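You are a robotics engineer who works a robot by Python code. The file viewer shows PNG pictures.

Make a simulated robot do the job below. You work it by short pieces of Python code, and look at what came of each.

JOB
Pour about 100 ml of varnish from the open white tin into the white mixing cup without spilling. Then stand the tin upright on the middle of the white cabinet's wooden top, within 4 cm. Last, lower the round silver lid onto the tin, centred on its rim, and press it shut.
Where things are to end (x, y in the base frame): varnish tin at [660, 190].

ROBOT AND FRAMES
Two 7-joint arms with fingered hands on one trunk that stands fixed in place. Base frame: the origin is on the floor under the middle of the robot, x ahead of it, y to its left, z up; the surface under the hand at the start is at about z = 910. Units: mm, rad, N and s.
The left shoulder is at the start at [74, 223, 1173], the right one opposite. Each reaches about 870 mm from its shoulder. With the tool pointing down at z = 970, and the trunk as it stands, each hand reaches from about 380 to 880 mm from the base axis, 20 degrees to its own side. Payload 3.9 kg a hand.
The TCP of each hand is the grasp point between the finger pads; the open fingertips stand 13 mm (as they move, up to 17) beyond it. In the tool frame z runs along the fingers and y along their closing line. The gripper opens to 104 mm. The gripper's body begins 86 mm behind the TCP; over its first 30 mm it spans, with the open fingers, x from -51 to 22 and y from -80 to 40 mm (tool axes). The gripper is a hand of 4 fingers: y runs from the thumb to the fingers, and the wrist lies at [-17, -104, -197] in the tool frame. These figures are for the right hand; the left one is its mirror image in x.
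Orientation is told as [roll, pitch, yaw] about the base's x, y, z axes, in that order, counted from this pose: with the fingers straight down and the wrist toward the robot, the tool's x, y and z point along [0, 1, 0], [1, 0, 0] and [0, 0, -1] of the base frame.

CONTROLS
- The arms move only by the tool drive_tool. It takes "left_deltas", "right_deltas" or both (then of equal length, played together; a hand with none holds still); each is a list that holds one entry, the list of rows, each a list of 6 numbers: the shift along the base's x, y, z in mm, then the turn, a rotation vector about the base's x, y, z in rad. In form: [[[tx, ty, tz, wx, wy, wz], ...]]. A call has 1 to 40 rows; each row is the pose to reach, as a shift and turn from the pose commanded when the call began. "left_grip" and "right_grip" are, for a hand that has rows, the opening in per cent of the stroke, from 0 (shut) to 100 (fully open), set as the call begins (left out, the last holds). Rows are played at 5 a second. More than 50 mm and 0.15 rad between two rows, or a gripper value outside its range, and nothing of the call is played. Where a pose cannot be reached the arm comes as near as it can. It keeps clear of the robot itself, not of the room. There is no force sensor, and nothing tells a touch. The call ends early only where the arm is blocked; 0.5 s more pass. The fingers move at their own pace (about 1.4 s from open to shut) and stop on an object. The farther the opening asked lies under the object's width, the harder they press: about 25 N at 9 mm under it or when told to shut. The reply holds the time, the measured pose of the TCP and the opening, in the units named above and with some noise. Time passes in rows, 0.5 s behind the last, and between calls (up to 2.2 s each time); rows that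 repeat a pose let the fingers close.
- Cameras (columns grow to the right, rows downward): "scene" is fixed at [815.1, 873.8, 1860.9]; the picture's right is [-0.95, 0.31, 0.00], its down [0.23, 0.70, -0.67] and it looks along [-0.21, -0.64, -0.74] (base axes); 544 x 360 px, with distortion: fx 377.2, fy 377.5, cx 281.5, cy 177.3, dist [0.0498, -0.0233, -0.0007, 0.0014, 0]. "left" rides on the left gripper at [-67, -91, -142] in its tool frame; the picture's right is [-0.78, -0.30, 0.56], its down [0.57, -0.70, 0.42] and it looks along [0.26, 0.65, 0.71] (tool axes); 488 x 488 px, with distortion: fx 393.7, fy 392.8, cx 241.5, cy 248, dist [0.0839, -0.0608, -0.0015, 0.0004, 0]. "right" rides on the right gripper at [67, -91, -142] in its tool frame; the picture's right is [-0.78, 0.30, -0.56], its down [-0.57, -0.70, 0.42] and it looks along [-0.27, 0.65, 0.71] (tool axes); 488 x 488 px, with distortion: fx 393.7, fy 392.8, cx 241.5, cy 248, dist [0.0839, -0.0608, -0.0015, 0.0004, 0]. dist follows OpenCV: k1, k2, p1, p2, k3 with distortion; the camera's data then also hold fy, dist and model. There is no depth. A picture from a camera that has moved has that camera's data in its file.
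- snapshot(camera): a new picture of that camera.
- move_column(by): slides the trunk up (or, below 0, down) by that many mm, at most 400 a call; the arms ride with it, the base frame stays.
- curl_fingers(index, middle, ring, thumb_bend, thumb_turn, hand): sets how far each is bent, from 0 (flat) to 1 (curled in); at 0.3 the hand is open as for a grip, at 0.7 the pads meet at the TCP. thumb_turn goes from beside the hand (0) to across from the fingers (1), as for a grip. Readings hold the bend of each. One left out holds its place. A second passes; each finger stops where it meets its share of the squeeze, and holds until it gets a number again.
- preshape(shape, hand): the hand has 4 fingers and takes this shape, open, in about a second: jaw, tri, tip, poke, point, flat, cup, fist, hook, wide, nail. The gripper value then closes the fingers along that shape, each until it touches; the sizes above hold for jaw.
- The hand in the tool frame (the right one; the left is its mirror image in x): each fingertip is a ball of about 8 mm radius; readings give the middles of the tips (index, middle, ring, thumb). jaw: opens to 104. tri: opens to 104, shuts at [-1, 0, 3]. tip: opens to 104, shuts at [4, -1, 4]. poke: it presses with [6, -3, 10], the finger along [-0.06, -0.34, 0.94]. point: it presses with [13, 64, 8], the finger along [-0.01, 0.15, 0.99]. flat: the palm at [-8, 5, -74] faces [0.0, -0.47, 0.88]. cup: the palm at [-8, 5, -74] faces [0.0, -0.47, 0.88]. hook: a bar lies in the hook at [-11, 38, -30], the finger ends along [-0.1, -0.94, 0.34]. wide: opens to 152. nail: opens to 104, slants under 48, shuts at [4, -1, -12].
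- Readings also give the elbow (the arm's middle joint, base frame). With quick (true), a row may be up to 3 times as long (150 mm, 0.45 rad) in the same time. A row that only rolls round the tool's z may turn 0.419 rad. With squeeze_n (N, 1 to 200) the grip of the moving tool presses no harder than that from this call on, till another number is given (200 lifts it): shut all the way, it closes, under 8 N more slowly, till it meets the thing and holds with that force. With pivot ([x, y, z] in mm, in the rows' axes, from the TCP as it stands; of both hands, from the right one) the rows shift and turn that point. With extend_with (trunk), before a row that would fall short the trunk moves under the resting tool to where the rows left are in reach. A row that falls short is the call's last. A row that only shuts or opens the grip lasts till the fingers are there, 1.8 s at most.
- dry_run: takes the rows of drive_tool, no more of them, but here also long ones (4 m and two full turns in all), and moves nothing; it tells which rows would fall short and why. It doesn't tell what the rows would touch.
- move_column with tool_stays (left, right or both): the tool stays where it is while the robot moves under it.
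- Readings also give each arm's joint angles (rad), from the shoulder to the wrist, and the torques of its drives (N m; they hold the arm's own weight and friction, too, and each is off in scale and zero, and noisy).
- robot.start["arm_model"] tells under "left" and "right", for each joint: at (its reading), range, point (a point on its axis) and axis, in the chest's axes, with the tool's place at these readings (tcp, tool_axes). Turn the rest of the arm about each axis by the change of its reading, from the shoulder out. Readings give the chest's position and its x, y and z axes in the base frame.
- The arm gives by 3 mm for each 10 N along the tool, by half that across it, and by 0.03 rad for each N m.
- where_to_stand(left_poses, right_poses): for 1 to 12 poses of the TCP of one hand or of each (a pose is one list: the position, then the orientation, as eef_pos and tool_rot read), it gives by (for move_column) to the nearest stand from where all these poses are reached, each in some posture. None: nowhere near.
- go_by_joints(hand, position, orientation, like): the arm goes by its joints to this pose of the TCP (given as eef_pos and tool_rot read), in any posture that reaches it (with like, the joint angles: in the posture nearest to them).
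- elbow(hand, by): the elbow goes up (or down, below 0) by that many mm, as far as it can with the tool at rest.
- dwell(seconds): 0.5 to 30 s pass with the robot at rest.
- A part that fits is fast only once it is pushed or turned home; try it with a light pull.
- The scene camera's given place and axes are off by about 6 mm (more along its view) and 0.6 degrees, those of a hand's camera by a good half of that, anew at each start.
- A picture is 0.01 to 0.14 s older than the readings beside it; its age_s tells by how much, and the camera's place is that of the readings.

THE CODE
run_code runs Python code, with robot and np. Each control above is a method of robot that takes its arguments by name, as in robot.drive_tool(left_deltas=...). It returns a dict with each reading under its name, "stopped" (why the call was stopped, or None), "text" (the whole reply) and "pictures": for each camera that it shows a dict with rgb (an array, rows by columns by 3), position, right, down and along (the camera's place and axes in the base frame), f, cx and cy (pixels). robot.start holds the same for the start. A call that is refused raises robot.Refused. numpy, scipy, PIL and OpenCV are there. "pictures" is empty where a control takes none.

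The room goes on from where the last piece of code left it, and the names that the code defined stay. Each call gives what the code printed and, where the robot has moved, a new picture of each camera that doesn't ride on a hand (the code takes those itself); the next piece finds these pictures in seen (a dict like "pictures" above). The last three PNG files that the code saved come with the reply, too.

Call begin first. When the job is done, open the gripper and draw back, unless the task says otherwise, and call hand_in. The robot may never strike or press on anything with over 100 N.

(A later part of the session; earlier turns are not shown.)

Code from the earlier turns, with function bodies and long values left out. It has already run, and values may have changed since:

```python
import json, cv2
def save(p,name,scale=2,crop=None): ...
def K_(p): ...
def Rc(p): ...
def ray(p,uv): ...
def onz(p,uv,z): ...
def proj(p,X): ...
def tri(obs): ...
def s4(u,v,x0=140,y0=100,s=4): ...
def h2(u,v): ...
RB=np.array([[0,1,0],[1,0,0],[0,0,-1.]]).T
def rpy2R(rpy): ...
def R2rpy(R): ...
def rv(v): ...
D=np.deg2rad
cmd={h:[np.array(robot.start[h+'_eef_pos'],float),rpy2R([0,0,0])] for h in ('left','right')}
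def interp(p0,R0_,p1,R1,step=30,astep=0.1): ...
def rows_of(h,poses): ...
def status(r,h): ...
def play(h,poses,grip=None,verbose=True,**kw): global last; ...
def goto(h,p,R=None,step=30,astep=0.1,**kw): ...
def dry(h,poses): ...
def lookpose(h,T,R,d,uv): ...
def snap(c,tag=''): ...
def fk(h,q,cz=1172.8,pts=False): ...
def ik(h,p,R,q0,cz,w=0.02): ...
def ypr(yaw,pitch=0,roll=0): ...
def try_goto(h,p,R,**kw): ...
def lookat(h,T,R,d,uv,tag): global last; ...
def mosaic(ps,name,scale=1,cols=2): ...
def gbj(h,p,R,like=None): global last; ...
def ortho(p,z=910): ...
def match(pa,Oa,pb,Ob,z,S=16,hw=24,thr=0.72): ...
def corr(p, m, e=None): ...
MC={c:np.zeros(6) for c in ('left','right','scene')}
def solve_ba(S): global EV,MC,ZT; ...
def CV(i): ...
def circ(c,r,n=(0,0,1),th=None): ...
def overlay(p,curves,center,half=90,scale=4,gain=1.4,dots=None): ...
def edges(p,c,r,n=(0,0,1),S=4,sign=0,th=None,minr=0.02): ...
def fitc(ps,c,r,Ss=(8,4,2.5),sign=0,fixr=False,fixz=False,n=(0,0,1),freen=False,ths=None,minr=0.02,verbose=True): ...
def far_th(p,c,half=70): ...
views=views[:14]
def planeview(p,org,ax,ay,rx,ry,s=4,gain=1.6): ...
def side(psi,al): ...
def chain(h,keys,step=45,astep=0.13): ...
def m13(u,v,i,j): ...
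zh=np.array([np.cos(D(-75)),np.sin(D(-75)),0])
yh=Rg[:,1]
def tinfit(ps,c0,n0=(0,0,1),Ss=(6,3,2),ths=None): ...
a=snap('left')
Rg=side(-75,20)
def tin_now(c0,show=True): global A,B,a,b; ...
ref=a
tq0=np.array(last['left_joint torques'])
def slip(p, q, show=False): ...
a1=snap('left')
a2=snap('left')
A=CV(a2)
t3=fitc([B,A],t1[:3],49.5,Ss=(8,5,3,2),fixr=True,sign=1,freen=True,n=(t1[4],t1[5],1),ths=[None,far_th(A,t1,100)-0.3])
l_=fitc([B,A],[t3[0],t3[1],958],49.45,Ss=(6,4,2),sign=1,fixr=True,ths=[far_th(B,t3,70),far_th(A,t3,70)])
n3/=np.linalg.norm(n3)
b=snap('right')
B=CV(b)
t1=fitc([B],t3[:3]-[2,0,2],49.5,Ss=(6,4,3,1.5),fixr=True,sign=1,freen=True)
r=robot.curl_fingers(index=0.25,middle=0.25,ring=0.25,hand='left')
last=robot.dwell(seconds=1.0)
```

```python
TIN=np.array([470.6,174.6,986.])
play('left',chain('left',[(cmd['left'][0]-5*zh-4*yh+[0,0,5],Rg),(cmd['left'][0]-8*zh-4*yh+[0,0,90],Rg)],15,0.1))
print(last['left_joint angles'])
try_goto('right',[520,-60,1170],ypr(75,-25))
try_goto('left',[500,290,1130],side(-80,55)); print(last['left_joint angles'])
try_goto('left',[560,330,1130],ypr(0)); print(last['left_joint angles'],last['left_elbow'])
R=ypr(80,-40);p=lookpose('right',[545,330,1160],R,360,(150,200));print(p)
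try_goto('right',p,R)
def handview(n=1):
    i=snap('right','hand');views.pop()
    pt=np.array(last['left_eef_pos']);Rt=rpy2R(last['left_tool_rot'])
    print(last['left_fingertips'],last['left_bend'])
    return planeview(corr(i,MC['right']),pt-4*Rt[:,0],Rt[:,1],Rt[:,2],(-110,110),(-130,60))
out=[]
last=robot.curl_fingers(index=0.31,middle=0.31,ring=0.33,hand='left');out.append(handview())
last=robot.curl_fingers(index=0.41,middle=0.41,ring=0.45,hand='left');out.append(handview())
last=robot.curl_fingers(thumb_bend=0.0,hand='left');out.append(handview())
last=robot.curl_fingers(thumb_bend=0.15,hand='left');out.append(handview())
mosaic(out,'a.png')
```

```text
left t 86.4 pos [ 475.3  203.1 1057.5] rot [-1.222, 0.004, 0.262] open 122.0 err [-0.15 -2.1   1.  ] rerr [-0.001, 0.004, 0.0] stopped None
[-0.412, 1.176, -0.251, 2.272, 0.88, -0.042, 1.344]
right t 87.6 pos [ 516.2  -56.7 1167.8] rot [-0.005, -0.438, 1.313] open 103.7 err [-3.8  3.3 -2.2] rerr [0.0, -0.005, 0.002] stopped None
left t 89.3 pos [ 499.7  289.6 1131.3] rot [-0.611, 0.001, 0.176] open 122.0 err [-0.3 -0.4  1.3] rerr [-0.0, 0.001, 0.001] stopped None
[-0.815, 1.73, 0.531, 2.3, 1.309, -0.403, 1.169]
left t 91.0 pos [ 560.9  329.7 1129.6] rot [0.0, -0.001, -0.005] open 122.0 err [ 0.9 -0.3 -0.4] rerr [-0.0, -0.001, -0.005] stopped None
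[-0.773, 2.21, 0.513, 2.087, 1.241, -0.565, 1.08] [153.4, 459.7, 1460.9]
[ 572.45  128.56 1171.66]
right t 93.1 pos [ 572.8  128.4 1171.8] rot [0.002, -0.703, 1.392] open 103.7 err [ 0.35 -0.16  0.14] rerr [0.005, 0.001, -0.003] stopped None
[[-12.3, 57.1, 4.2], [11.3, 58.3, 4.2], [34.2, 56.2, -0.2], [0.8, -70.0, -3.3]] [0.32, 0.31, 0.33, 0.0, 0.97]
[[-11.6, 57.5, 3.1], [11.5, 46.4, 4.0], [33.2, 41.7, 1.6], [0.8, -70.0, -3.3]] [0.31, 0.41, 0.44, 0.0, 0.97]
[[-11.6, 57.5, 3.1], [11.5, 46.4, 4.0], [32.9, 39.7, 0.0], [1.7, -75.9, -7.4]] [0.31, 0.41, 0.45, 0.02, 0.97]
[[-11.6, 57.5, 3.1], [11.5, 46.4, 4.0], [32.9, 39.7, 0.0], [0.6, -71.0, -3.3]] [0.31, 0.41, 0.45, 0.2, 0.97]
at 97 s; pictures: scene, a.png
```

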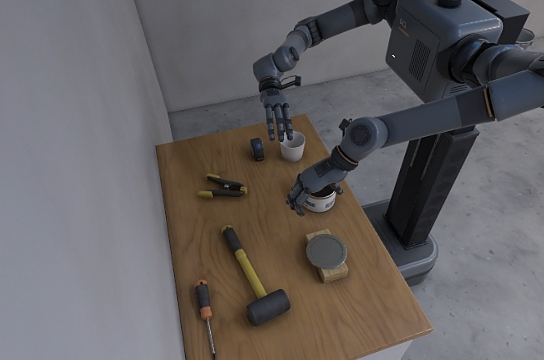

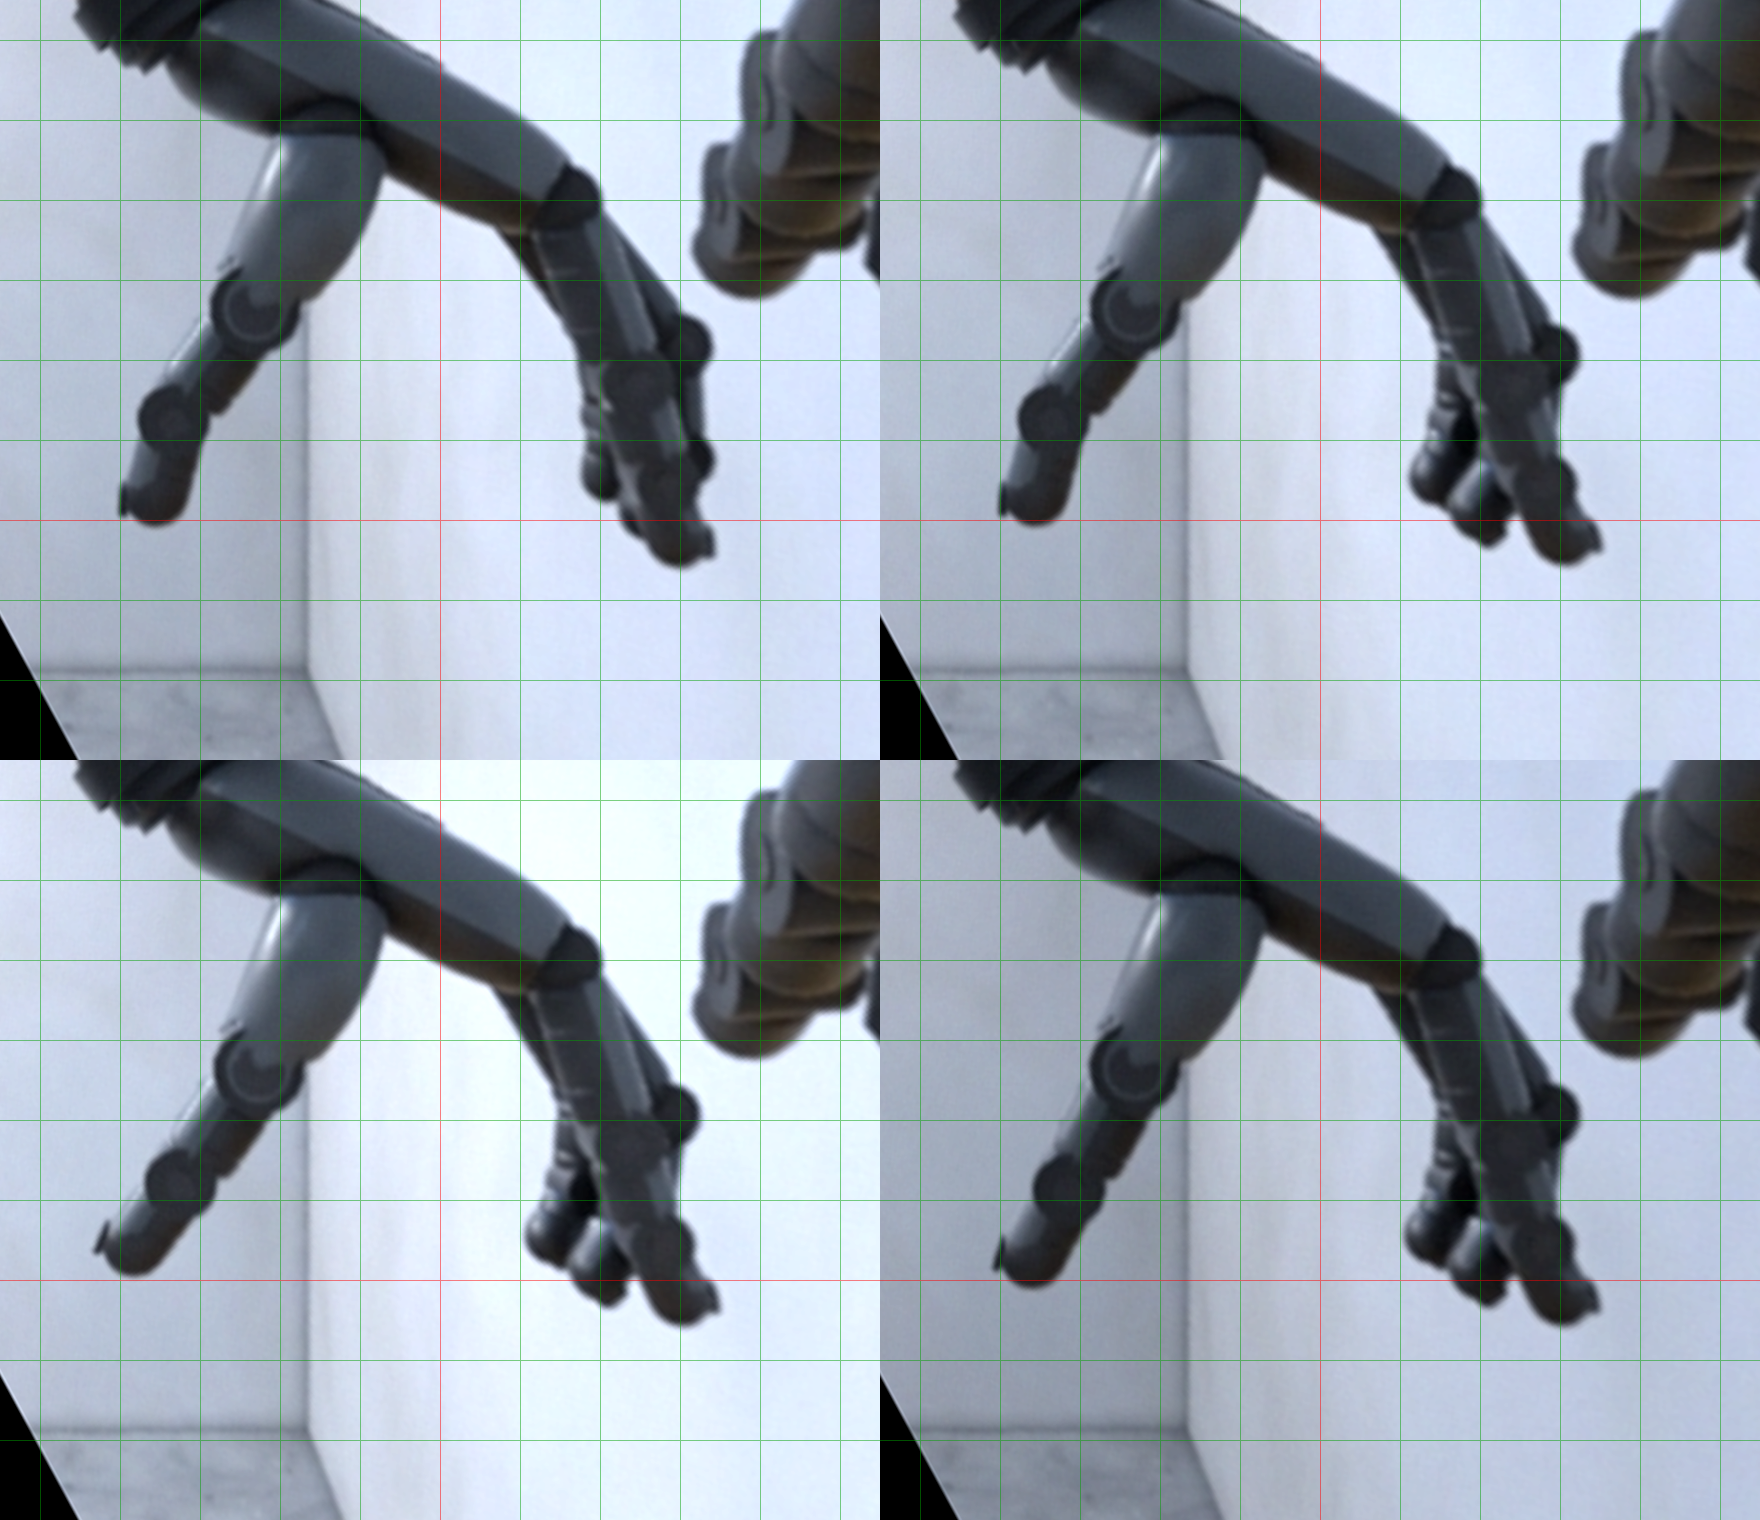

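```python
out=[]
last=robot.curl_fingers(index=0.41,hand='left');print(last['text'][:600]);out.append(handview())
last=robot.preshape(shape='wide',hand='left')
r=play('left',[tuple(cmd['left'])]*3,grip=81);out.append(handview())
last=robot.curl_fingers(index=0.41,middle=0.41,ring=0.45,hand='left');out.append(handview())
last=robot.dwell(seconds=1);out.append(handview())
mosaic(out,'a.png')
```

```text
t: 97.6
left_eef_pos: [560.8, 329.6, 1129.5]
left_tool_rot: [-0.001, -0.001, -0.005]
left_opening: 114.6
left_shape: fingers
left_bend: [0.31, 0.41, 0.45, 0.18, 0.97]
left_fingertips: [[-11.6, 57.5, 3.1], [11.5, 46.4, 4.0], [32.9, 39.7, 0.0], [1.1, -71.6, -3.9]]
left_joint angles: [-0.777, 2.21, 0.513, 2.087, 1.234, -0.562, 1.086]
left_joint torques: [8.42, 4.38, 5.49, -2.02, -1.23, 0.17, 0.2]
left_elbow: [151.6, 456.1, 1464.1]
right_eef_pos: [572.9, 128.7, 1171.8]
right_tool_rot: [0.003, -0.7, 1.392]
right_opening: 103.7
right_shape: jaw
right_bend: [0.3, 0.3, 0.3, 0.3, 0.98]
right_fingertips
[[-11.6, 57.5, 3.1], [11.5, 46.4, 4.0], [32.9, 39.7, 0.0], [1.1, -71.6, -3.9]] [0.31, 0.41, 0.45, 0.18, 0.97]
left t 100.4 pos [ 560.8  329.6 1129.5] rot [-0.001, -0.001, -0.005] open 123.3 err [ 0.8 -0.4 -0.5] rerr [-0.001, -0.001, -0.005] stopped None
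[[-12.7, 68.0, -3.4], [11.5, 69.1, -1.8], [36.4, 68.5, -4.7], [-0.3, -70.0, -4.3]] [0.26, 0.25, 0.24, 0.0, 0.97]
[[-10.5, 45.2, 4.2], [11.2, 45.9, 4.2], [33.1, 41.4, 0.5], [-0.3, -70.0, -4.3]] [0.41, 0.41, 0.45, 0.0, 0.97]
[[-10.5, 45.2, 4.2], [11.2, 45.9, 4.2], [32.8, 40.1, -0.5], [-0.3, -70.0, -4.3]] [0.41, 0.41, 0.45, 0.0, 0.97]
at 103 s; pictures: scene, a.png
```

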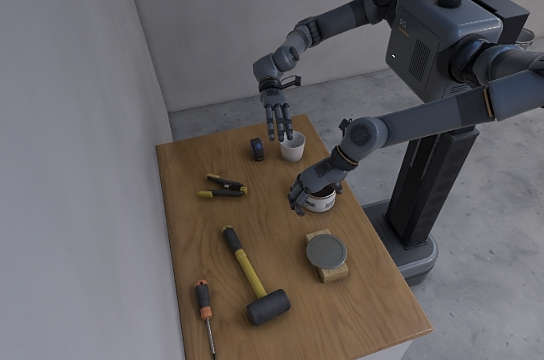

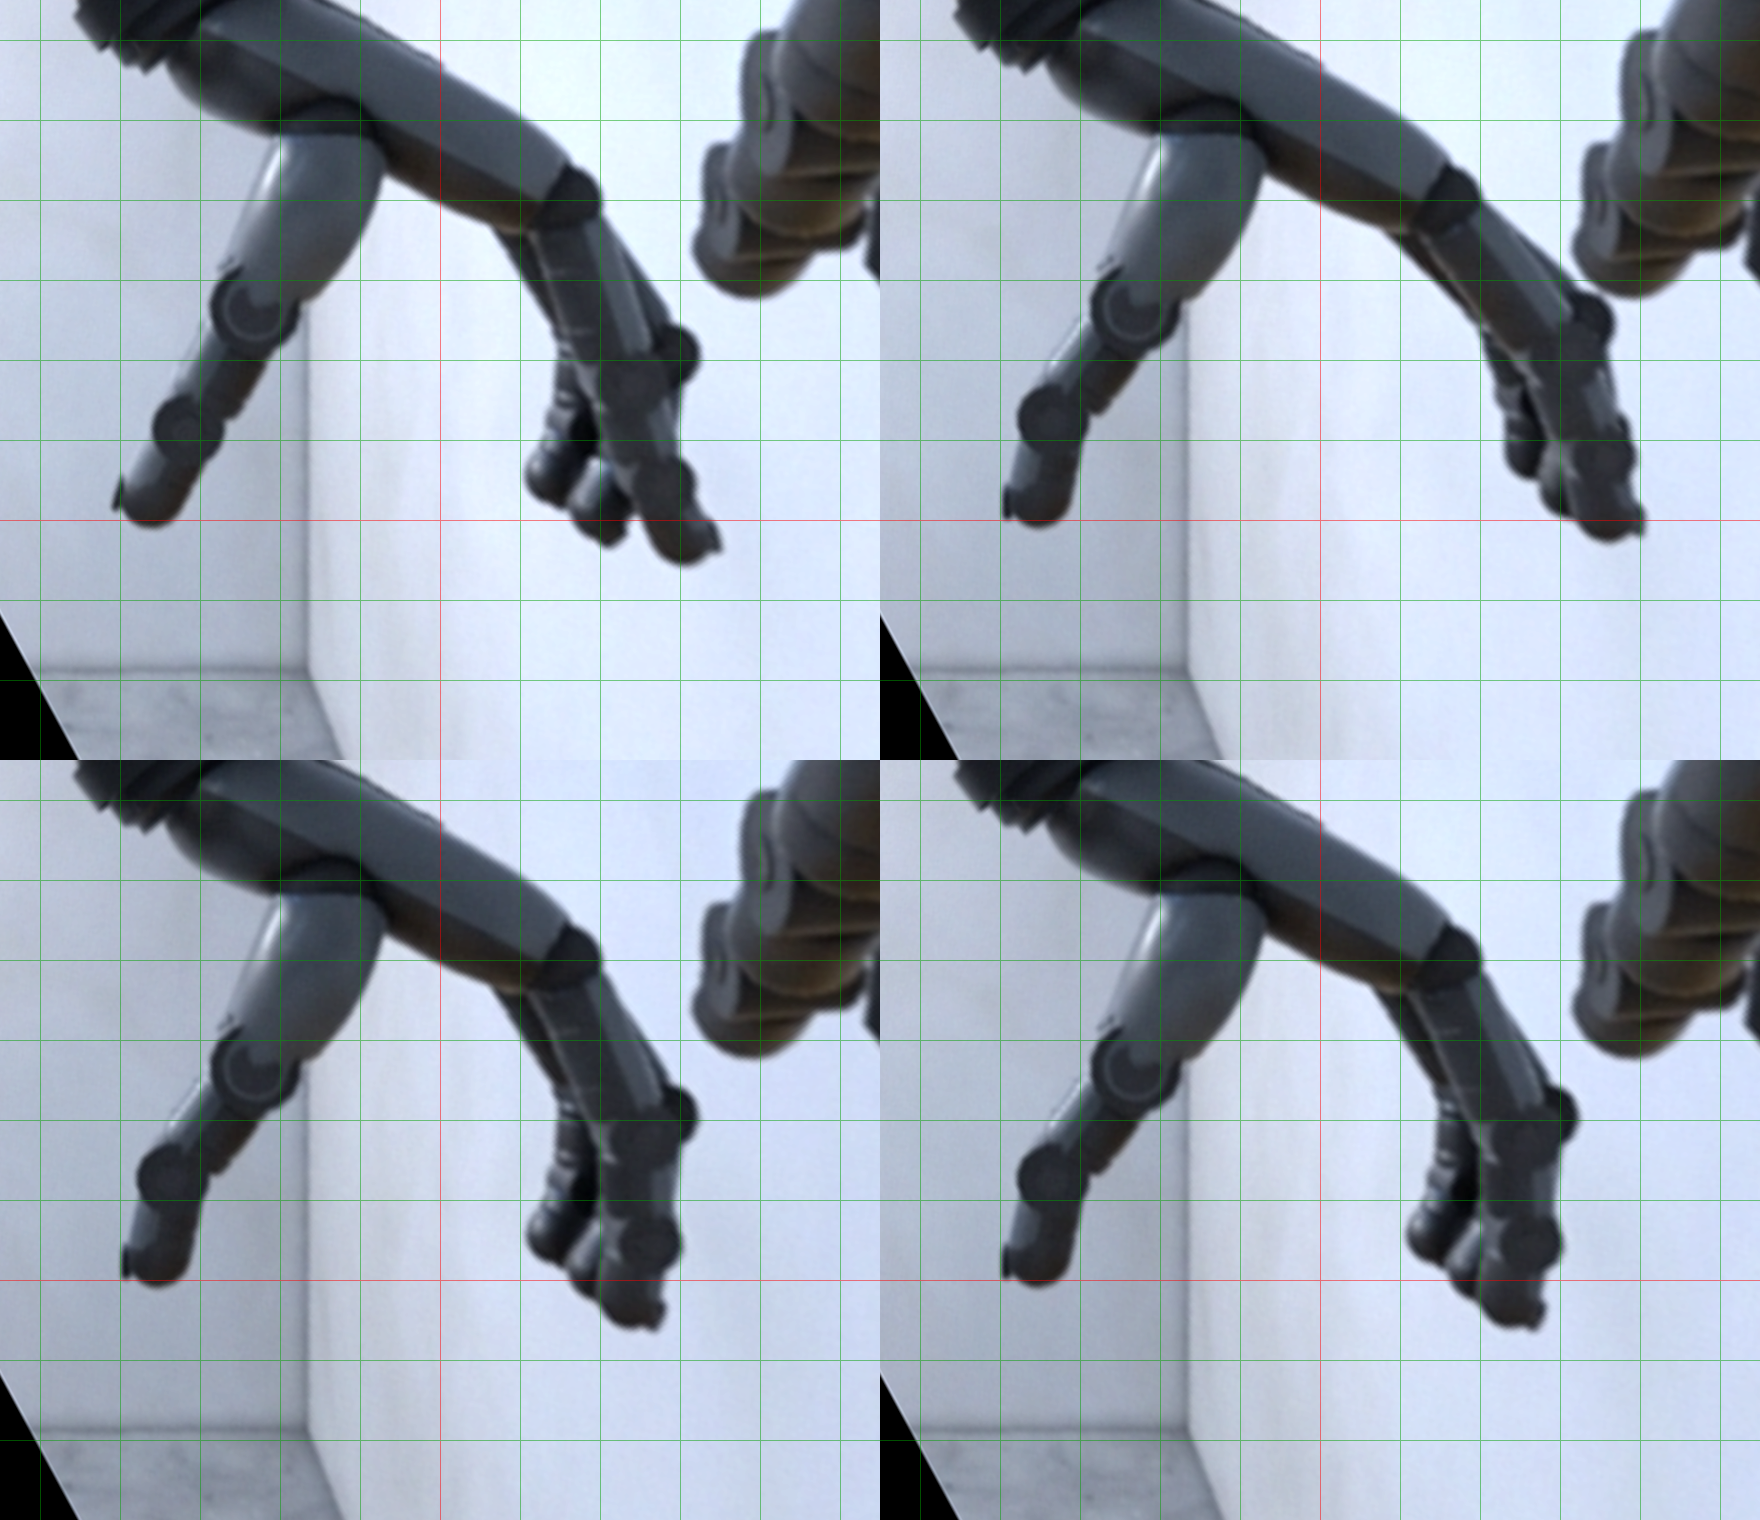

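```python
def topR(yaw,rho,dx):
    d=np.array([np.sin(D(dx)),-np.sin(D(rho)),0]);d[2]=np.sqrt(1-d@d)
    ax=np.cross(d,[0,0,1]);n=np.linalg.norm(ax)
    Q=rv(ax/n*np.arcsin(n)) if n>1e-9 else np.eye(3)
    return rv([0,0,D(yaw)])@RB@Q
last=robot.preshape(shape='wide',hand='left')
r=play('left',[tuple(cmd['left'])]*3,grip=81);print(r['left_fingertips'],r['left_bend'])
try_goto('right',[520,-60,1170],ypr(75,-25))
R=ypr(60,-25);p=lookpose('right',[470,175,980],R,360,(140,220));print(p)
YAW=-60
Rg=topR(YAW,8,5);F=ypr(YAW);xh,yh=F[:,0],F[:,1]
th=Rg@np.array([-0.3,-70,-4.3])
Pth=np.r_[TIN[:2],986-18]-5.8*xh-59.3*yh   # thumb tip centre
Pg=Pth-th;print(Pg)
for f in ([-10.5,45.2,4.2],[11.2,45.9,4.2],[32.8,38,0]):
    w=Pg+Rg@f;print(w,np.linalg.norm(w[:2]-TIN[:2]))
try_goto('left',Pg-6*yh+[0,0,90],Rg);print(last['left_joint angles'],last['left_elbow'])
try_goto('right',p,R)
goto('left',Pg-6*yh+[0,0,35],step=20)
t=tin_now(TIN)
```

```text
left t 105.1 pos [ 560.8  329.6 1129.5] rot [-0.001, -0.001, -0.005] open 123.5 err [ 0.8 -0.4 -0.5] rerr [-0.001, -0.001, -0.005] stopped None
[[-14.0, 68.8, -3.6], [10.9, 69.1, -2.2], [35.7, 68.6, -5.4], [-1.0, -69.7, -4.5]] [0.26, 0.25, 0.24, 0.0, 0.97]
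right t 106.6 pos [ 518.3  -63.9 1169.1] rot [-0.004, -0.438, 1.31] open 103.7 err [-1.7 -3.9 -0.9] rerr [0.001, -0.004, -0.001] stopped None
[ 433.26   -6.14 1058.83]
[471.19 162.68 973.47]
[484.69 118.19 976.54] 58.14178511094388
[503.83 128.29 974.74] 57.001098031259595
[518.6  146.37 975.9 ] 55.687590669812415
left t 108.9 pos [ 466.9  168.  1062.7] rot [-0.086, -0.141, -1.037] open 123.5 err [-1.29  0.12 -0.77] rerr [-0.0, -0.003, 0.004] stopped None
[-1.18, 2.3, 0.946, 2.114, 2.475, -0.337, -0.757] [190.7, 451.6, 1444.1]
right t 110.8 pos [ 433.1   -7.9 1059.4] rot [0.0, -0.433, 1.049] open 103.7 err [-0.16 -1.76  0.57] rerr [-0.003, 0.002, 0.002] stopped None
left t 111.9 pos [ 464.4  167.  1027.6] rot [-0.086, -0.141, -1.037] open 123.5 err [-3.79 -0.88 19.13] rerr [-0.0, -0.003, 0.004] stopped None
circle [470.7  173.58 986.    49.5 ] tilt deg [0. 0.] n 119 mad 0.48
circle [470.17 176.36 986.    49.5 ] tilt deg [0. 0.] n 39 mad 0.0
rel -3.88583780690802 -6.136957233028333
[ 486.97  102.   1042.01] r 74.8 along 74.8 across 71.5
[ 508.63  113.88 1038.55] r 72.1 along 68.9 across 72.0
[ 529.81  127.14 1039.53] r 76.2 along 61.6 across 71.1
[ 428.44  226.65 1022.33] r 66.6 along -60.8 across -65.8
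at 112 s; pictures: scene, a.png
```

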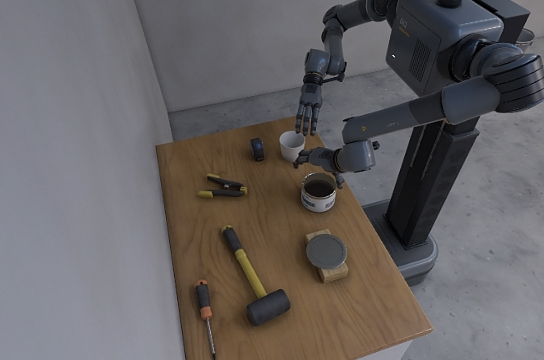

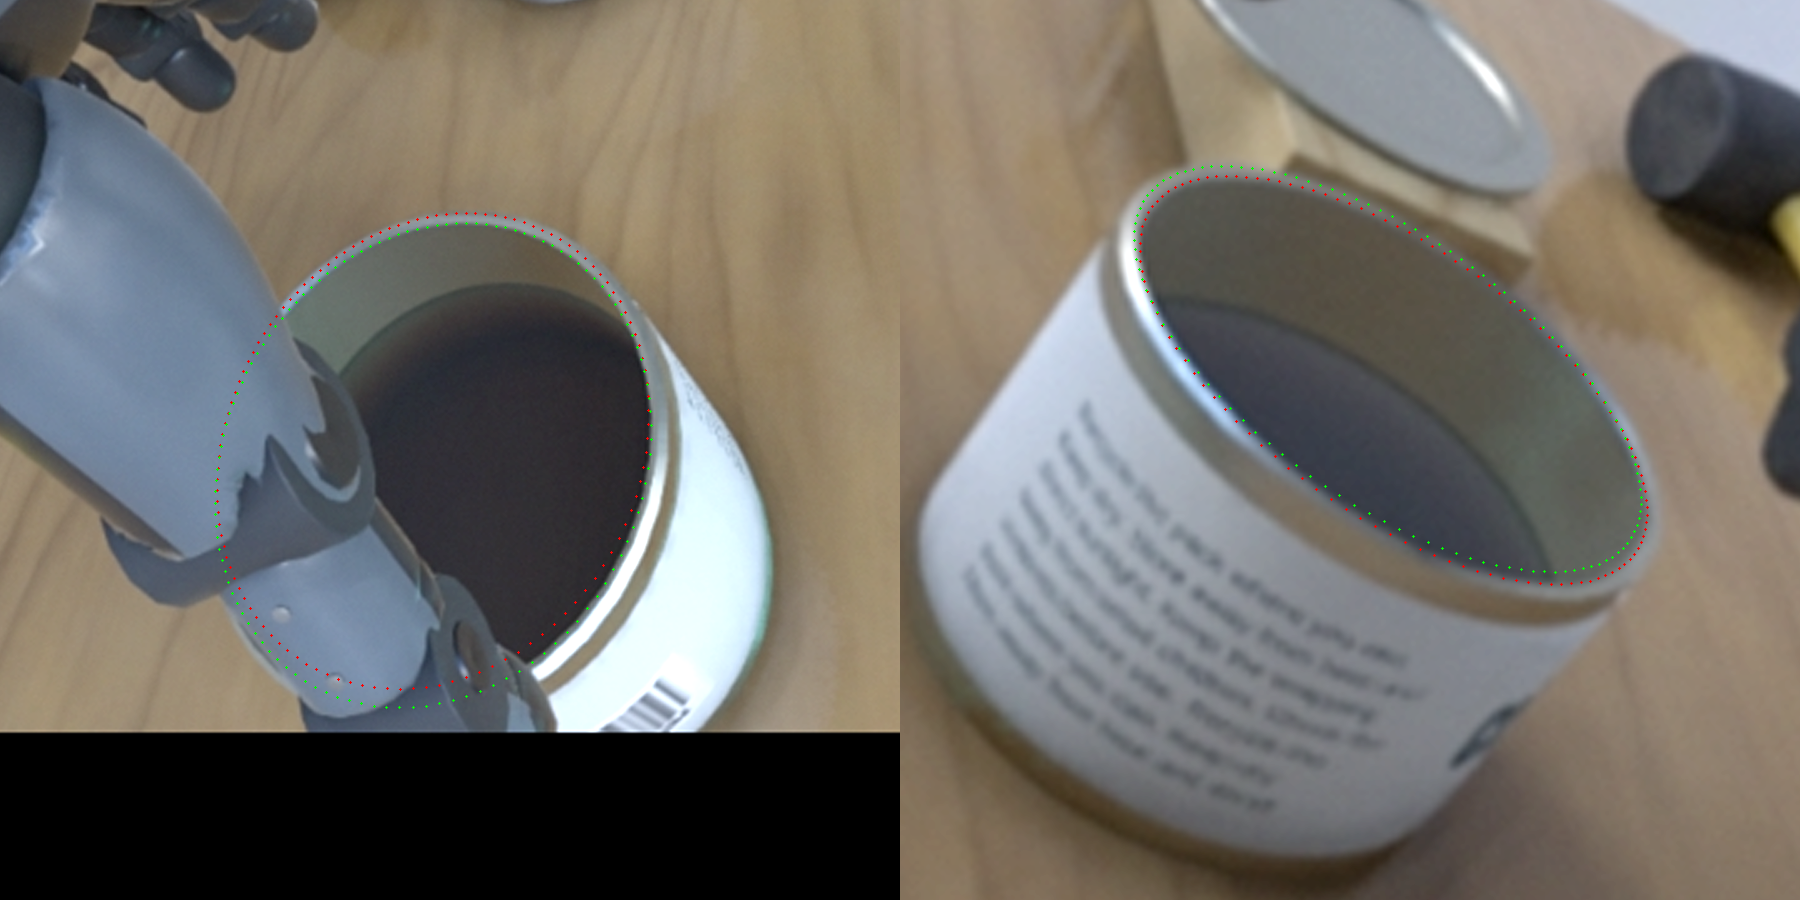

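```python
print(last['text'])
r=robot.elbow(hand='left',by=-130);last=r;print(r['text'])
```

```text
t: 111.9
left_eef_pos: [464.4, 167.0, 1027.6]
left_tool_rot: [-0.086, -0.141, -1.037]
left_opening: 123.5
left_shape: wide
left_bend: [0.26, 0.25, 0.24, 0.0, 0.97]
left_fingertips: [[-14.0, 68.8, -3.6], [10.9, 69.1, -2.2], [35.7, 68.6, -5.4], [-1.0, -69.7, -4.5]]
left_joint angles: [-1.176, 2.428, 0.848, 2.023, 2.829, -0.274, -1.101]
left_joint torques: [9.58, -0.83, 5.04, -0.88, -0.27, 0.07, 0.24]
left_elbow: [215.5, 428.1, 1448.9]
left hand out of reach, approached as far as the arm can: row 3 (row 3: joint 1, 5 at its end (1 is at the shoulder); short by 18.0 mm and 0.0 rad)
right_eef_pos: [432.6, -7.5, 1059.6]
right_tool_rot: [0.0, -0.433, 1.049]
right_opening: 103.7
right_shape: jaw
right_bend: [0.3, 0.3, 0.3, 0.3, 0.98]
right_fingertips: [[11.5, 58.1, 2.7], [-10.3, 60.6, 3.8], [-34.4, 59.8, -0.1], [-0.1, -59.7, 0.9]]
right_joint angles: [0.283, 1.035, -0.827, 2.424, 0.628, -0.588, 0.274]
right_joint torques: [8.12, 4.06, 8.11, 5.54, -0.98, 0.77, 0.16]
right_elbow: [157.7, -457.1, 1169.6]
left joints allow a turn about the tool's z of: [0.0, -0.349]
trunk travel left (down, up): [-775.0, 165.0]
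chest position: [-0.4, 0.3, 1323.6]
chest axes: [[1.0, 0.0, 0.0005], [0.0, 1.0, -0.0005], [-0.0005, 0.0005, 1.0]]
t: 112.4
left_eef_pos: [464.8, 166.6, 1027.6]
left_tool_rot: [-0.087, -0.139, -1.037]
left_opening: 123.5
left_shape: wide
left_bend: [0.26, 0.25, 0.24, 0.0, 0.97]
left_fingertips: [[-14.0, 68.8, -3.6], [10.9, 69.1, -2.2], [35.7, 68.6, -5.4], [-1.0, -69.7, -4.5]]
left_joint angles: [-1.175, 2.428, 0.848, 2.023, 2.829, -0.274, -1.1]
left_joint torques: [9.36, -0.71, 5.01, -1.04, -0.15, 0.06, 0.17]
left_elbow: [215.5, 428.1, 1448.9]
left hand out of reach, approached as far as the arm can: row 1
right_eef_pos: [433.0, -7.8, 1059.5]
right_tool_rot: [0.0, -0.433, 1.049]
right_opening: 103.7
right_shape: jaw
right_bend: [0.3, 0.3, 0.3, 0.3, 0.98]
right_fingertips: [[11.5, 58.1, 2.7], [-10.3, 60.6, 3.8], [-34.4, 59.8, -0.1], [-0.1, -59.7, 0.9]]
right_joint angles: [0.283, 1.035, -0.827, 2.424, 0.628, -0.588, 0.274]
right_joint torques: [8.33, 4.12, 8.07, 5.49, -0.93, 0.83, 0.14]
right_elbow: [157.7, -457.1, 1169.6]
trunk travel left (down, up): [-775.0, 165.0]
chest position: [0.1, -0.1, 1323.6]
chest axes: [[1.0, 0.0, 0.0001], [0.0, 1.0, -0.0002], [-0.0001, 0.0002, 1.0]]
at 112 s; pictures: scene
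```

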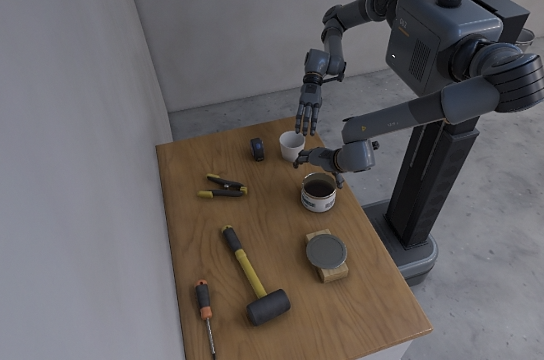

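```python
r=robot.drive_tool(left_deltas=[[[0,0,k*25,0,0,0] for k in range(1,5)]]);last=r;status(r,'left');print(r['left_joint angles'],r['left_elbow'])
cmd['left']=[np.array(r['left_eef_pos'],float),Rg]
try_goto('right',[520,-150,1170],ypr(70,-15))
u=-xh
def tiltR(deg,u): return rv(np.cross([0,0,1],u)*D(deg))
for cz in (1270,1320,1400):
  q=np.array([-0.2,1.1,-0.2,2.2,1.2,-1.2,0.2])
  for name,p,R in (('grasp',Pg,Rg),('lift',Pg+[0,0,100],Rg),('pre',[540,-15,1090],Rg),('pour0',[525,-25,1075],tiltR(31,u)@Rg),('pour1',[520,-30,1070],tiltR(45,u)@Rg),('place',[660,180,975],Rg)):
    q,e,a_=ik('left',np.array(p,float),R,q,cz);P=fk('left',q,cz,True)[2]
    print(cz,name,q,round(e,1),round(a_,3),'elbow',P[3],'wrist',P[5])
```

```text
left t 113.7 pos [ 468.5  167.1 1126.2] rot [-0.087, -0.139, -1.037] open 123.5 err [  0.31  -0.78 117.73] rerr [0.001, -0.001, 0.004] stopped None
[-0.798, 2.264, 0.738, 2.161, 2.594, -0.445, -0.719] [161.4, 447.8, 1473.5]
right t 115.5 pos [ 520.3 -149.1 1169.4] rot [-0.002, -0.26, 1.223] open 103.7 err [ 0.3  0.9 -0.6] rerr [-0.002, -0.001, 0.001] stopped None
1270 grasp [ 0.1   0.96 -0.27  2.22  1.32 -1.1  -0.34] 0.0 0.0 elbow [ 124.79  453.29 1101.07] wrist [ 434.61  292.37 1151.34]
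1270 lift [ 0.23  1.03 -0.11  2.3   1.48 -1.25 -0.19] 0.0 0.0 elbow [ 151.84  465.19 1130.17] wrist [ 434.63  292.39 1251.33]
1270 pre [ 0.73  0.61 -0.57  2.02  1.1  -1.3   0.09] 0.0 0.0 elbow [ 289.26  348.1  1113.6 ] wrist [ 503.44  114.74 1267.85]
1270 pour0 [ 0.7   0.63 -0.86  2.22  0.45 -1.28  0.13] 0.0 0.0 elbow [ 278.26  349.76 1101.77] wrist [ 405.03   56.55 1244.57]
1270 pour1 [ 0.7   0.62 -1.03  2.23  0.13 -1.3   0.14] 0.0 0.0 elbow [ 276.49  345.47 1096.72] wrist [ 366.12   31.97 1219.24]
1270 place [ 0.66  0.56 -0.25  1.38  1.27 -1.33 -0.68] 0.0 0.0 elbow [ 276.98  346.95 1098.41] wrist [ 623.37  309.64 1152.9 ]
1320 grasp [ 0.07  0.91 -0.35  2.14  1.27 -1.03 -0.42] 0.0 0.0 elbow [ 116.89  444.78 1138.01] wrist [ 434.61  292.37 1151.35]
1320 lift [ 0.15  1.   -0.19  2.27  1.4  -1.17 -0.26] 0.0 0.0 elbow [ 136.57  460.61 1165.71] wrist [ 434.63  292.39 1251.33]
1320 pre [ 0.64  0.58 -0.61  1.99  1.02 -1.24  0.03] 0.0 0.0 elbow [ 269.71  344.44 1139.05] wrist [ 503.44  114.74 1267.85]
1320 pour0 [ 0.57  0.57 -0.89  2.16  0.32 -1.2   0.07] 0.0 0.0 elbow [ 249.57  343.54 1120.13] wrist [ 405.04   56.55 1244.57]
1320 pour1 [ 0.55  0.56 -1.04  2.16 -0.01 -1.2   0.09] 0.0 0.0 elbow [ 243.1   339.01 1112.36] wrist [ 366.12   31.97 1219.25]
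1320 place [ 0.63  0.5  -0.24  1.29  1.22 -1.29 -0.78] 0.0 0.0 elbow [ 272.05  332.42 1133.95] wrist [ 623.36  309.63 1152.9 ]
1400 grasp [ 0.05  0.83 -0.45  1.97  1.22 -0.92 -0.56] 0.0 0.0 elbow [ 111.53  426.12 1196.32] wrist [ 434.61  292.36 1151.36]
1400 lift [ 0.08  0.93 -0.31  2.18  1.29 -1.06 -0.38] 0.0 0.0 elbow [ 119.5   448.11 1222.8 ] wrist [ 434.63  292.39 1251.33]
1400 pre [ 0.51  0.51 -0.65  1.9   0.92 -1.13 -0.1 ] 0.0 0.0 elbow [ 239.84  333.21 1186.88] wrist [ 503.44  114.74 1267.85]
1400 pour0 [ 0.38  0.47 -0.9   2.02  0.17 -1.05 -0.04] 0.0 0.0 elbow [ 200.46  325.46 1159.16] wrist [ 405.04   56.55 1244.57]
1400 pour1 [ 0.33  0.45 -1.01  1.99 -0.19 -1.   -0.01] 0.0 0.0 elbow [ 184.29  318.59 1148.91] wrist [ 366.12   31.97 1219.25]
1400 place [ 0.62  0.38 -0.2   1.06  1.16 -1.2  -0.98] 0.1 0.0 elbow [ 274.32  302.29 1201.48] wrist [ 623.33  309.61 1152.93]
at 115 s; pictures: scene
```

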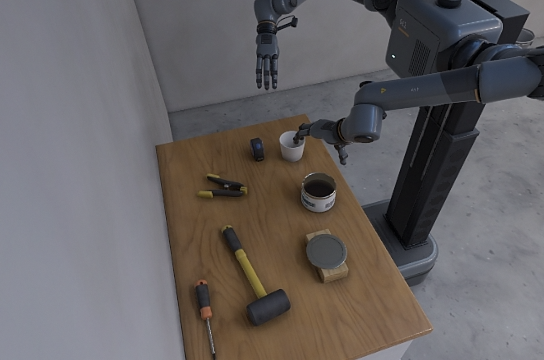

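```python
r=robot.elbow(hand='left',by=-300);last=r;status(r,'left');print(r['left_joint angles'],r['left_elbow']);print([l for l in r['text'].split('\n') if 'reach' in l or 'elbow' in l])
```

```text
left t 116.6 pos [ 467.2  166.6 1127. ] rot [-0.087, -0.139, -1.037] open 123.5 err [-1.3 -0.5  0.8] rerr [0.001, -0.001, 0.004] stopped None
[-1.105, 2.171, 1.042, 2.182, 2.328, -0.492, -0.543] [158.5, 463.6, 1447.0]
['left_elbow: [158.5, 463.6, 1447.0]', 'left hand out of reach, approached as far as the arm can: row 1', 'right_elbow: [191.9, -491.1, 1320.3]']
at 117 s; pictures: scene
```

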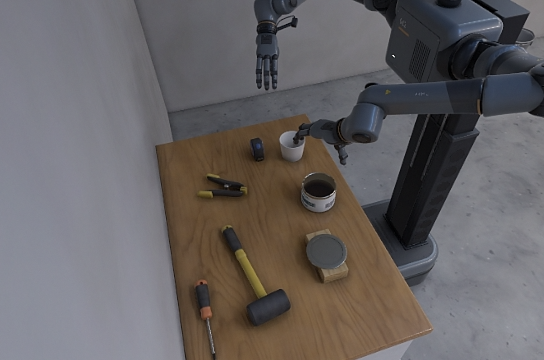

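```python
try_goto('left',[520,250,1220],Rg)
q,e,a_=ik('left',np.array([520,250,1200.]),Rg,np.array([0.2,1.0,-0.2,2.2,1.4,-1.2,-0.26]),1322);print(q,e)
gbj('left',[520,250,1200],Rg,like=q)
try_goto('left',Pg-6*yh+[0,0,90],Rg);print(last['left_joint angles'],last['left_elbow'])
```

```text
left t 117.9 pos [ 519.5  250.3 1220.3] rot [-0.091, -0.138, -1.036] open 123.5 err [-0.5  0.3  0.3] rerr [-0.0, 0.003, 0.005] stopped None
[ 0.4   1.09  0.05  2.01  1.73 -1.45 -0.35] 0.008303168935139322
left t 120.6 pos [ 520.8  249.4 1199.6] rot [-0.088, -0.134, -1.039] open 123.6 err [ 0.8 -0.6 -0.4] rerr [0.005, 0.003, 0.002] stopped None
[0.4, 1.187, -0.002, 2.012, 1.796, -1.375, -0.358] [177.6, 482.8, 1241.4]
left t 122.2 pos [ 467.7  167.6 1062.8] rot [-0.089, -0.135, -1.038] open 123.6 err [-0.49 -0.28 -0.67] rerr [0.004, 0.003, 0.003] stopped None
[0.14, 1.082, -0.234, 2.274, 1.429, -1.08, -0.271] [132.9, 474.7, 1185.4]
at 122 s; pictures: scene
```

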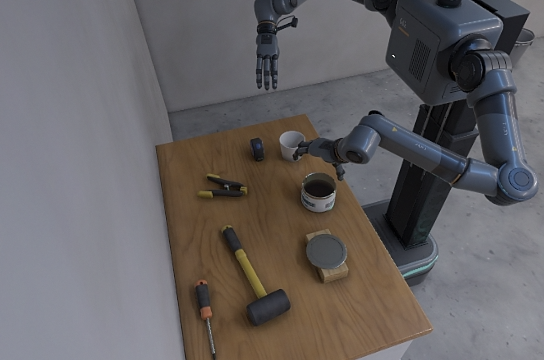

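```python
_play=play
def play(h,poses,grip=None,verbose=True,**kw):
    r=_play(h,poses,grip,verbose,**kw)
    bad=[l for l in r['text'].split('\n') if 'out of reach' in l or 'blocked' in l]
    if bad: print(bad); raise RuntimeError('short')
    return r
R=ypr(75,-25);p=lookpose('right',[470,175,990],R,370,(140,220));print(p)
try_goto('right',p,R)
TIN=np.array([470.4,175.0,986.]);Pth=np.r_[TIN[:2],986-18]-5.8*xh-59.6*yh
Pg=Pth-Rg@np.array([-0.5,-69.8,-4.4])
goto('left',Pg-6*yh+[0,0,35],step=20)
goto('left',Pg-5*yh,step=8)
goto('left',Pg,step=2)
zh=xh
t=tin_now(TIN);print(last['left_joint angles'])
```

```text
[ 478.89  -17.94 1073.52]
right t 124.2 pos [ 480.   -17.9 1071.9] rot [0.004, -0.438, 1.306] open 103.7 err [ 1.11  0.04 -1.62] rerr [0.003, 0.003, -0.001] stopped None
left t 125.2 pos [ 468.4  168.7 1008.1] rot [-0.089, -0.133, -1.038] open 123.6 err [ 0.49 -0.09 -0.23] rerr [0.005, 0.004, 0.003] stopped None
left t 126.6 pos [468.2 168.4 972.2] rot [-0.092, -0.137, -1.039] open 123.6 err [-0.21  0.48 -1.13] rerr [0.0, 0.005, 0.001] stopped None
left t 127.3 pos [472.  164.5 973.6] rot [-0.088, -0.135, -1.037] open 123.6 err [1.09 0.91 0.27] rerr [0.004, 0.002, 0.004] stopped None
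circle [470.21 178.34 986.    49.5 ] tilt deg [0. 0.] n 76 mad 0.43
circle [473.66 174.34 986.    49.5 ] tilt deg [0. 0.] n 33 mad 0.26
rel -10.285683266258362 5.864797886209563
[494.62  99.43 987.63] r 80.2 along -18.8 across 77.9
[516.27 111.32 984.12] r 78.7 along 5.9 across 78.5
[537.46 124.58 985.05] r 83.5 along 30.9 across 77.6
[436.03 224.18 968.75] r 59.8 along -7.2 across -59.4
[0.099, 0.988, -0.394, 2.145, 1.3, -0.965, -0.393]
at 127 s; pictures: scene, a.png
```

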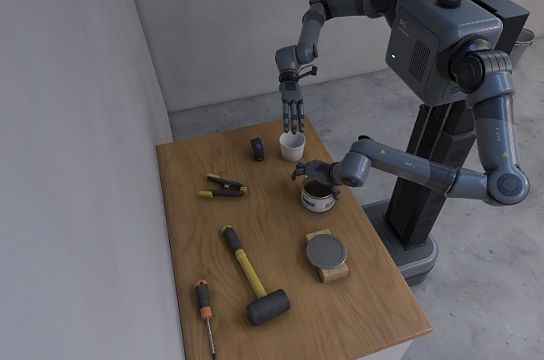

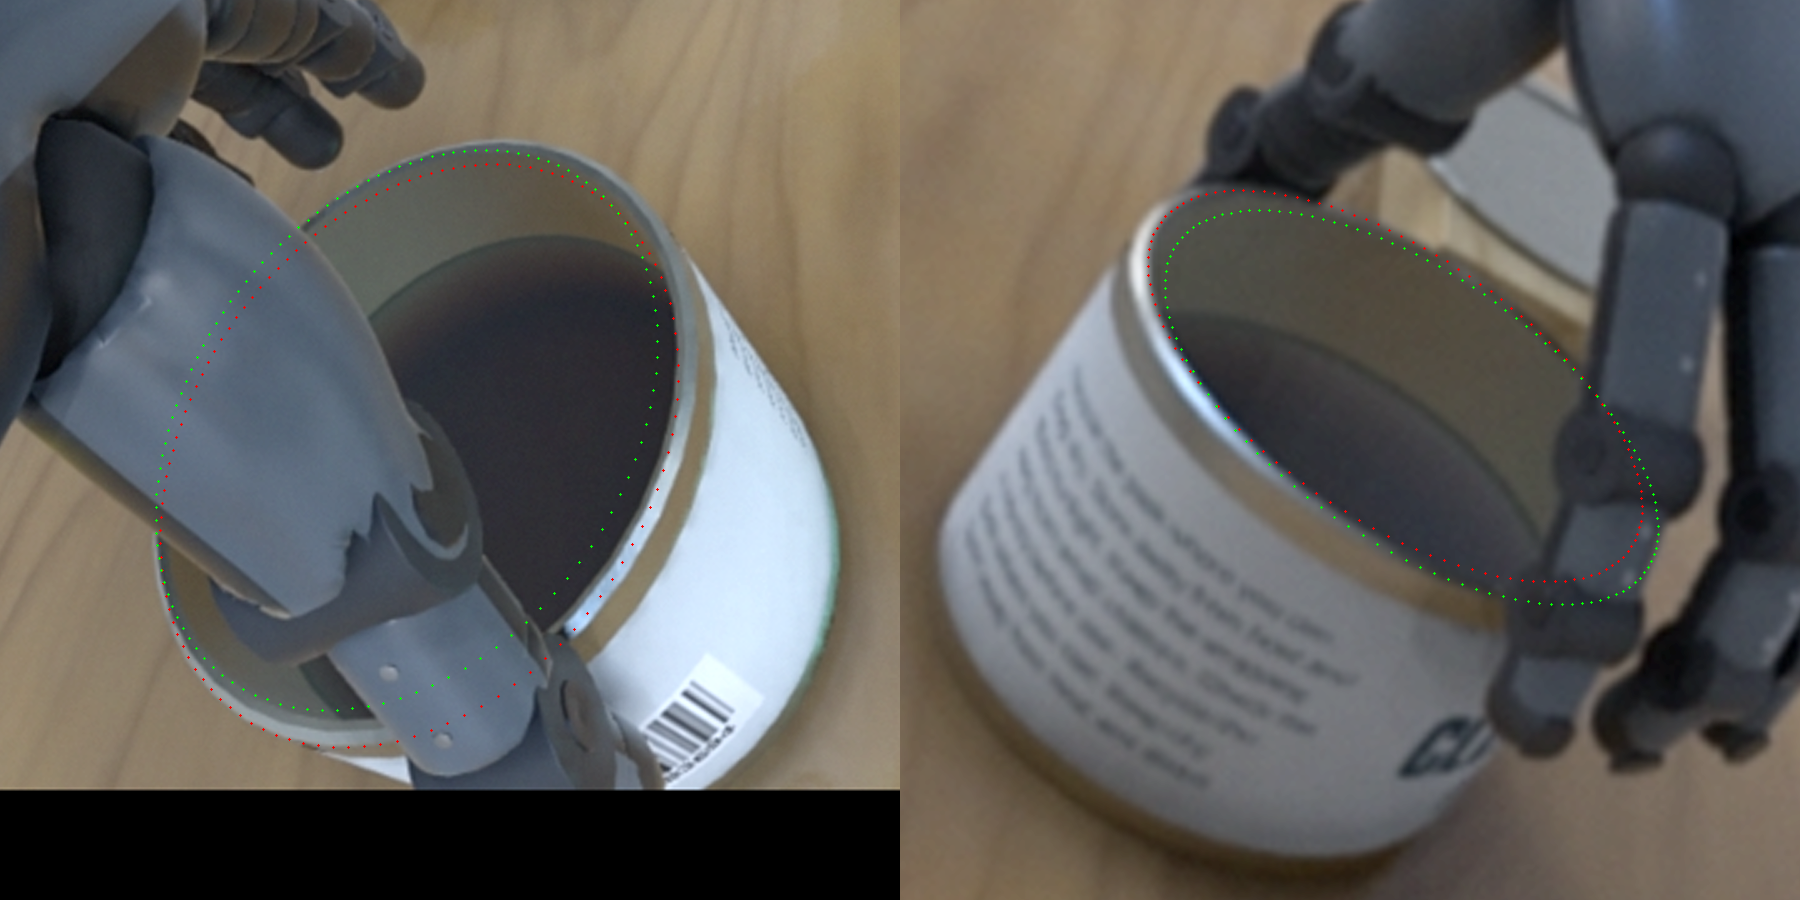

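```python
goto('left',Pg-[0,0,1.5])
last=robot.curl_fingers(index=0.6,middle=0.6,ring=0.62,hand='left')
last=robot.dwell(seconds=1.5);print(last['left_fingertips'],last['left_bend'],last['left_opening']);status(last,'left')
ref=snap('left');b0=snap('right')
def patchshift(p,q,boxes,S=20):
    out=[]
    g0=cv2.cvtColor(p['rgb'],cv2.COLOR_RGB2GRAY).astype('f4');g1=cv2.cvtColor(q['rgb'],cv2.COLOR_RGB2GRAY).astype('f4')
    g0=cv2.GaussianBlur(g0,(0,0),.8)-cv2.GaussianBlur(g0,(0,0),4);g1=cv2.GaussianBlur(g1,(0,0),.8)-cv2.GaussianBlur(g1,(0,0),4)
    g1=cv2.copyMakeBorder(g1,S,S,S,S,cv2.BORDER_CONSTANT)
    for (x0,y0,x1,y1) in boxes:
        c=cv2.matchTemplate(g1[y0:y1+2*S,x0:x1+2*S],g0[y0:y1,x0:x1],cv2.TM_CCOEFF_NORMED);j,i=np.unravel_index(c.argmax(),c.shape)
        dx=dy=0
        if 0<i<2*S and 0<j<2*S:
            dx=(c[j,i-1]-c[j,i+1])/(2*(c[j,i-1]-2*c[j,i]+c[j,i+1]));dy=(c[j-1,i]-c[j+1,i])/(2*(c[j-1,i]-2*c[j,i]+c[j+1,i]))
        out.append((round(float(i-S+dx),1),round(float(j-S+dy),1),round(float(c.max()),2)))
    return out
BX=[(345,430,385,475),(310,215,370,280)]
goto('left',cmd['left'][0]+[0,0,8],step=2)
a1=snap('left');print(patchshift(ref,a1,BX),last['left_fingertips'],last['left_bend'])
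last=robot.dwell(seconds=4)
a2=snap('left');print(patchshift(ref,a2,BX),last['left_fingertips'],last['left_bend']);b=snap('right')
mosaic([ref,a2,b0,b],'a.png',1.7)
```

```text
left t 127.7 pos [470.2 164.9 972.8] rot [-0.088, -0.135, -1.037] open 123.6 err [-0.71  1.31  0.97] rerr [0.004, 0.002, 0.004] stopped None
[[-10.9, 41.8, 3.9], [11.2, 45.3, 3.9], [33.2, 37.1, 1.0], [-1.8, -70.9, -4.0]] [0.44, 0.42, 0.47, 0.0, 0.96] 98.0
left t 130.5 pos [471.2 163.4 974.1] rot [-0.084, -0.139, -1.04] open 98.0 err [ 0.29 -0.19  2.27] rerr [0.003, -0.003, 0.002] stopped None
left t 131.6 pos [471.3 164.4 979.4] rot [-0.086, -0.138, -1.04] open 98.2 err [ 0.39  0.81 -0.43] rerr [0.002, -0.001, 0.001] stopped None
[(1.0, 0.3, 0.96), (2.1, 1.9, 0.92)] [[-10.9, 41.8, 3.9], [11.4, 43.6, 4.7], [33.0, 36.5, 0.9], [-1.8, -70.9, -4.0]] [0.44, 0.42, 0.47, 0.0, 0.96]
[(1.0, 0.3, 0.96), (2.1, 1.8, 0.92)] [[-10.9, 41.8, 3.9], [11.4, 43.6, 4.7], [33.0, 36.5, 0.9], [-1.8, -70.9, -4.0]] [0.44, 0.42, 0.47, 0.0, 0.96]
at 136 s; pictures: scene, a.png
```

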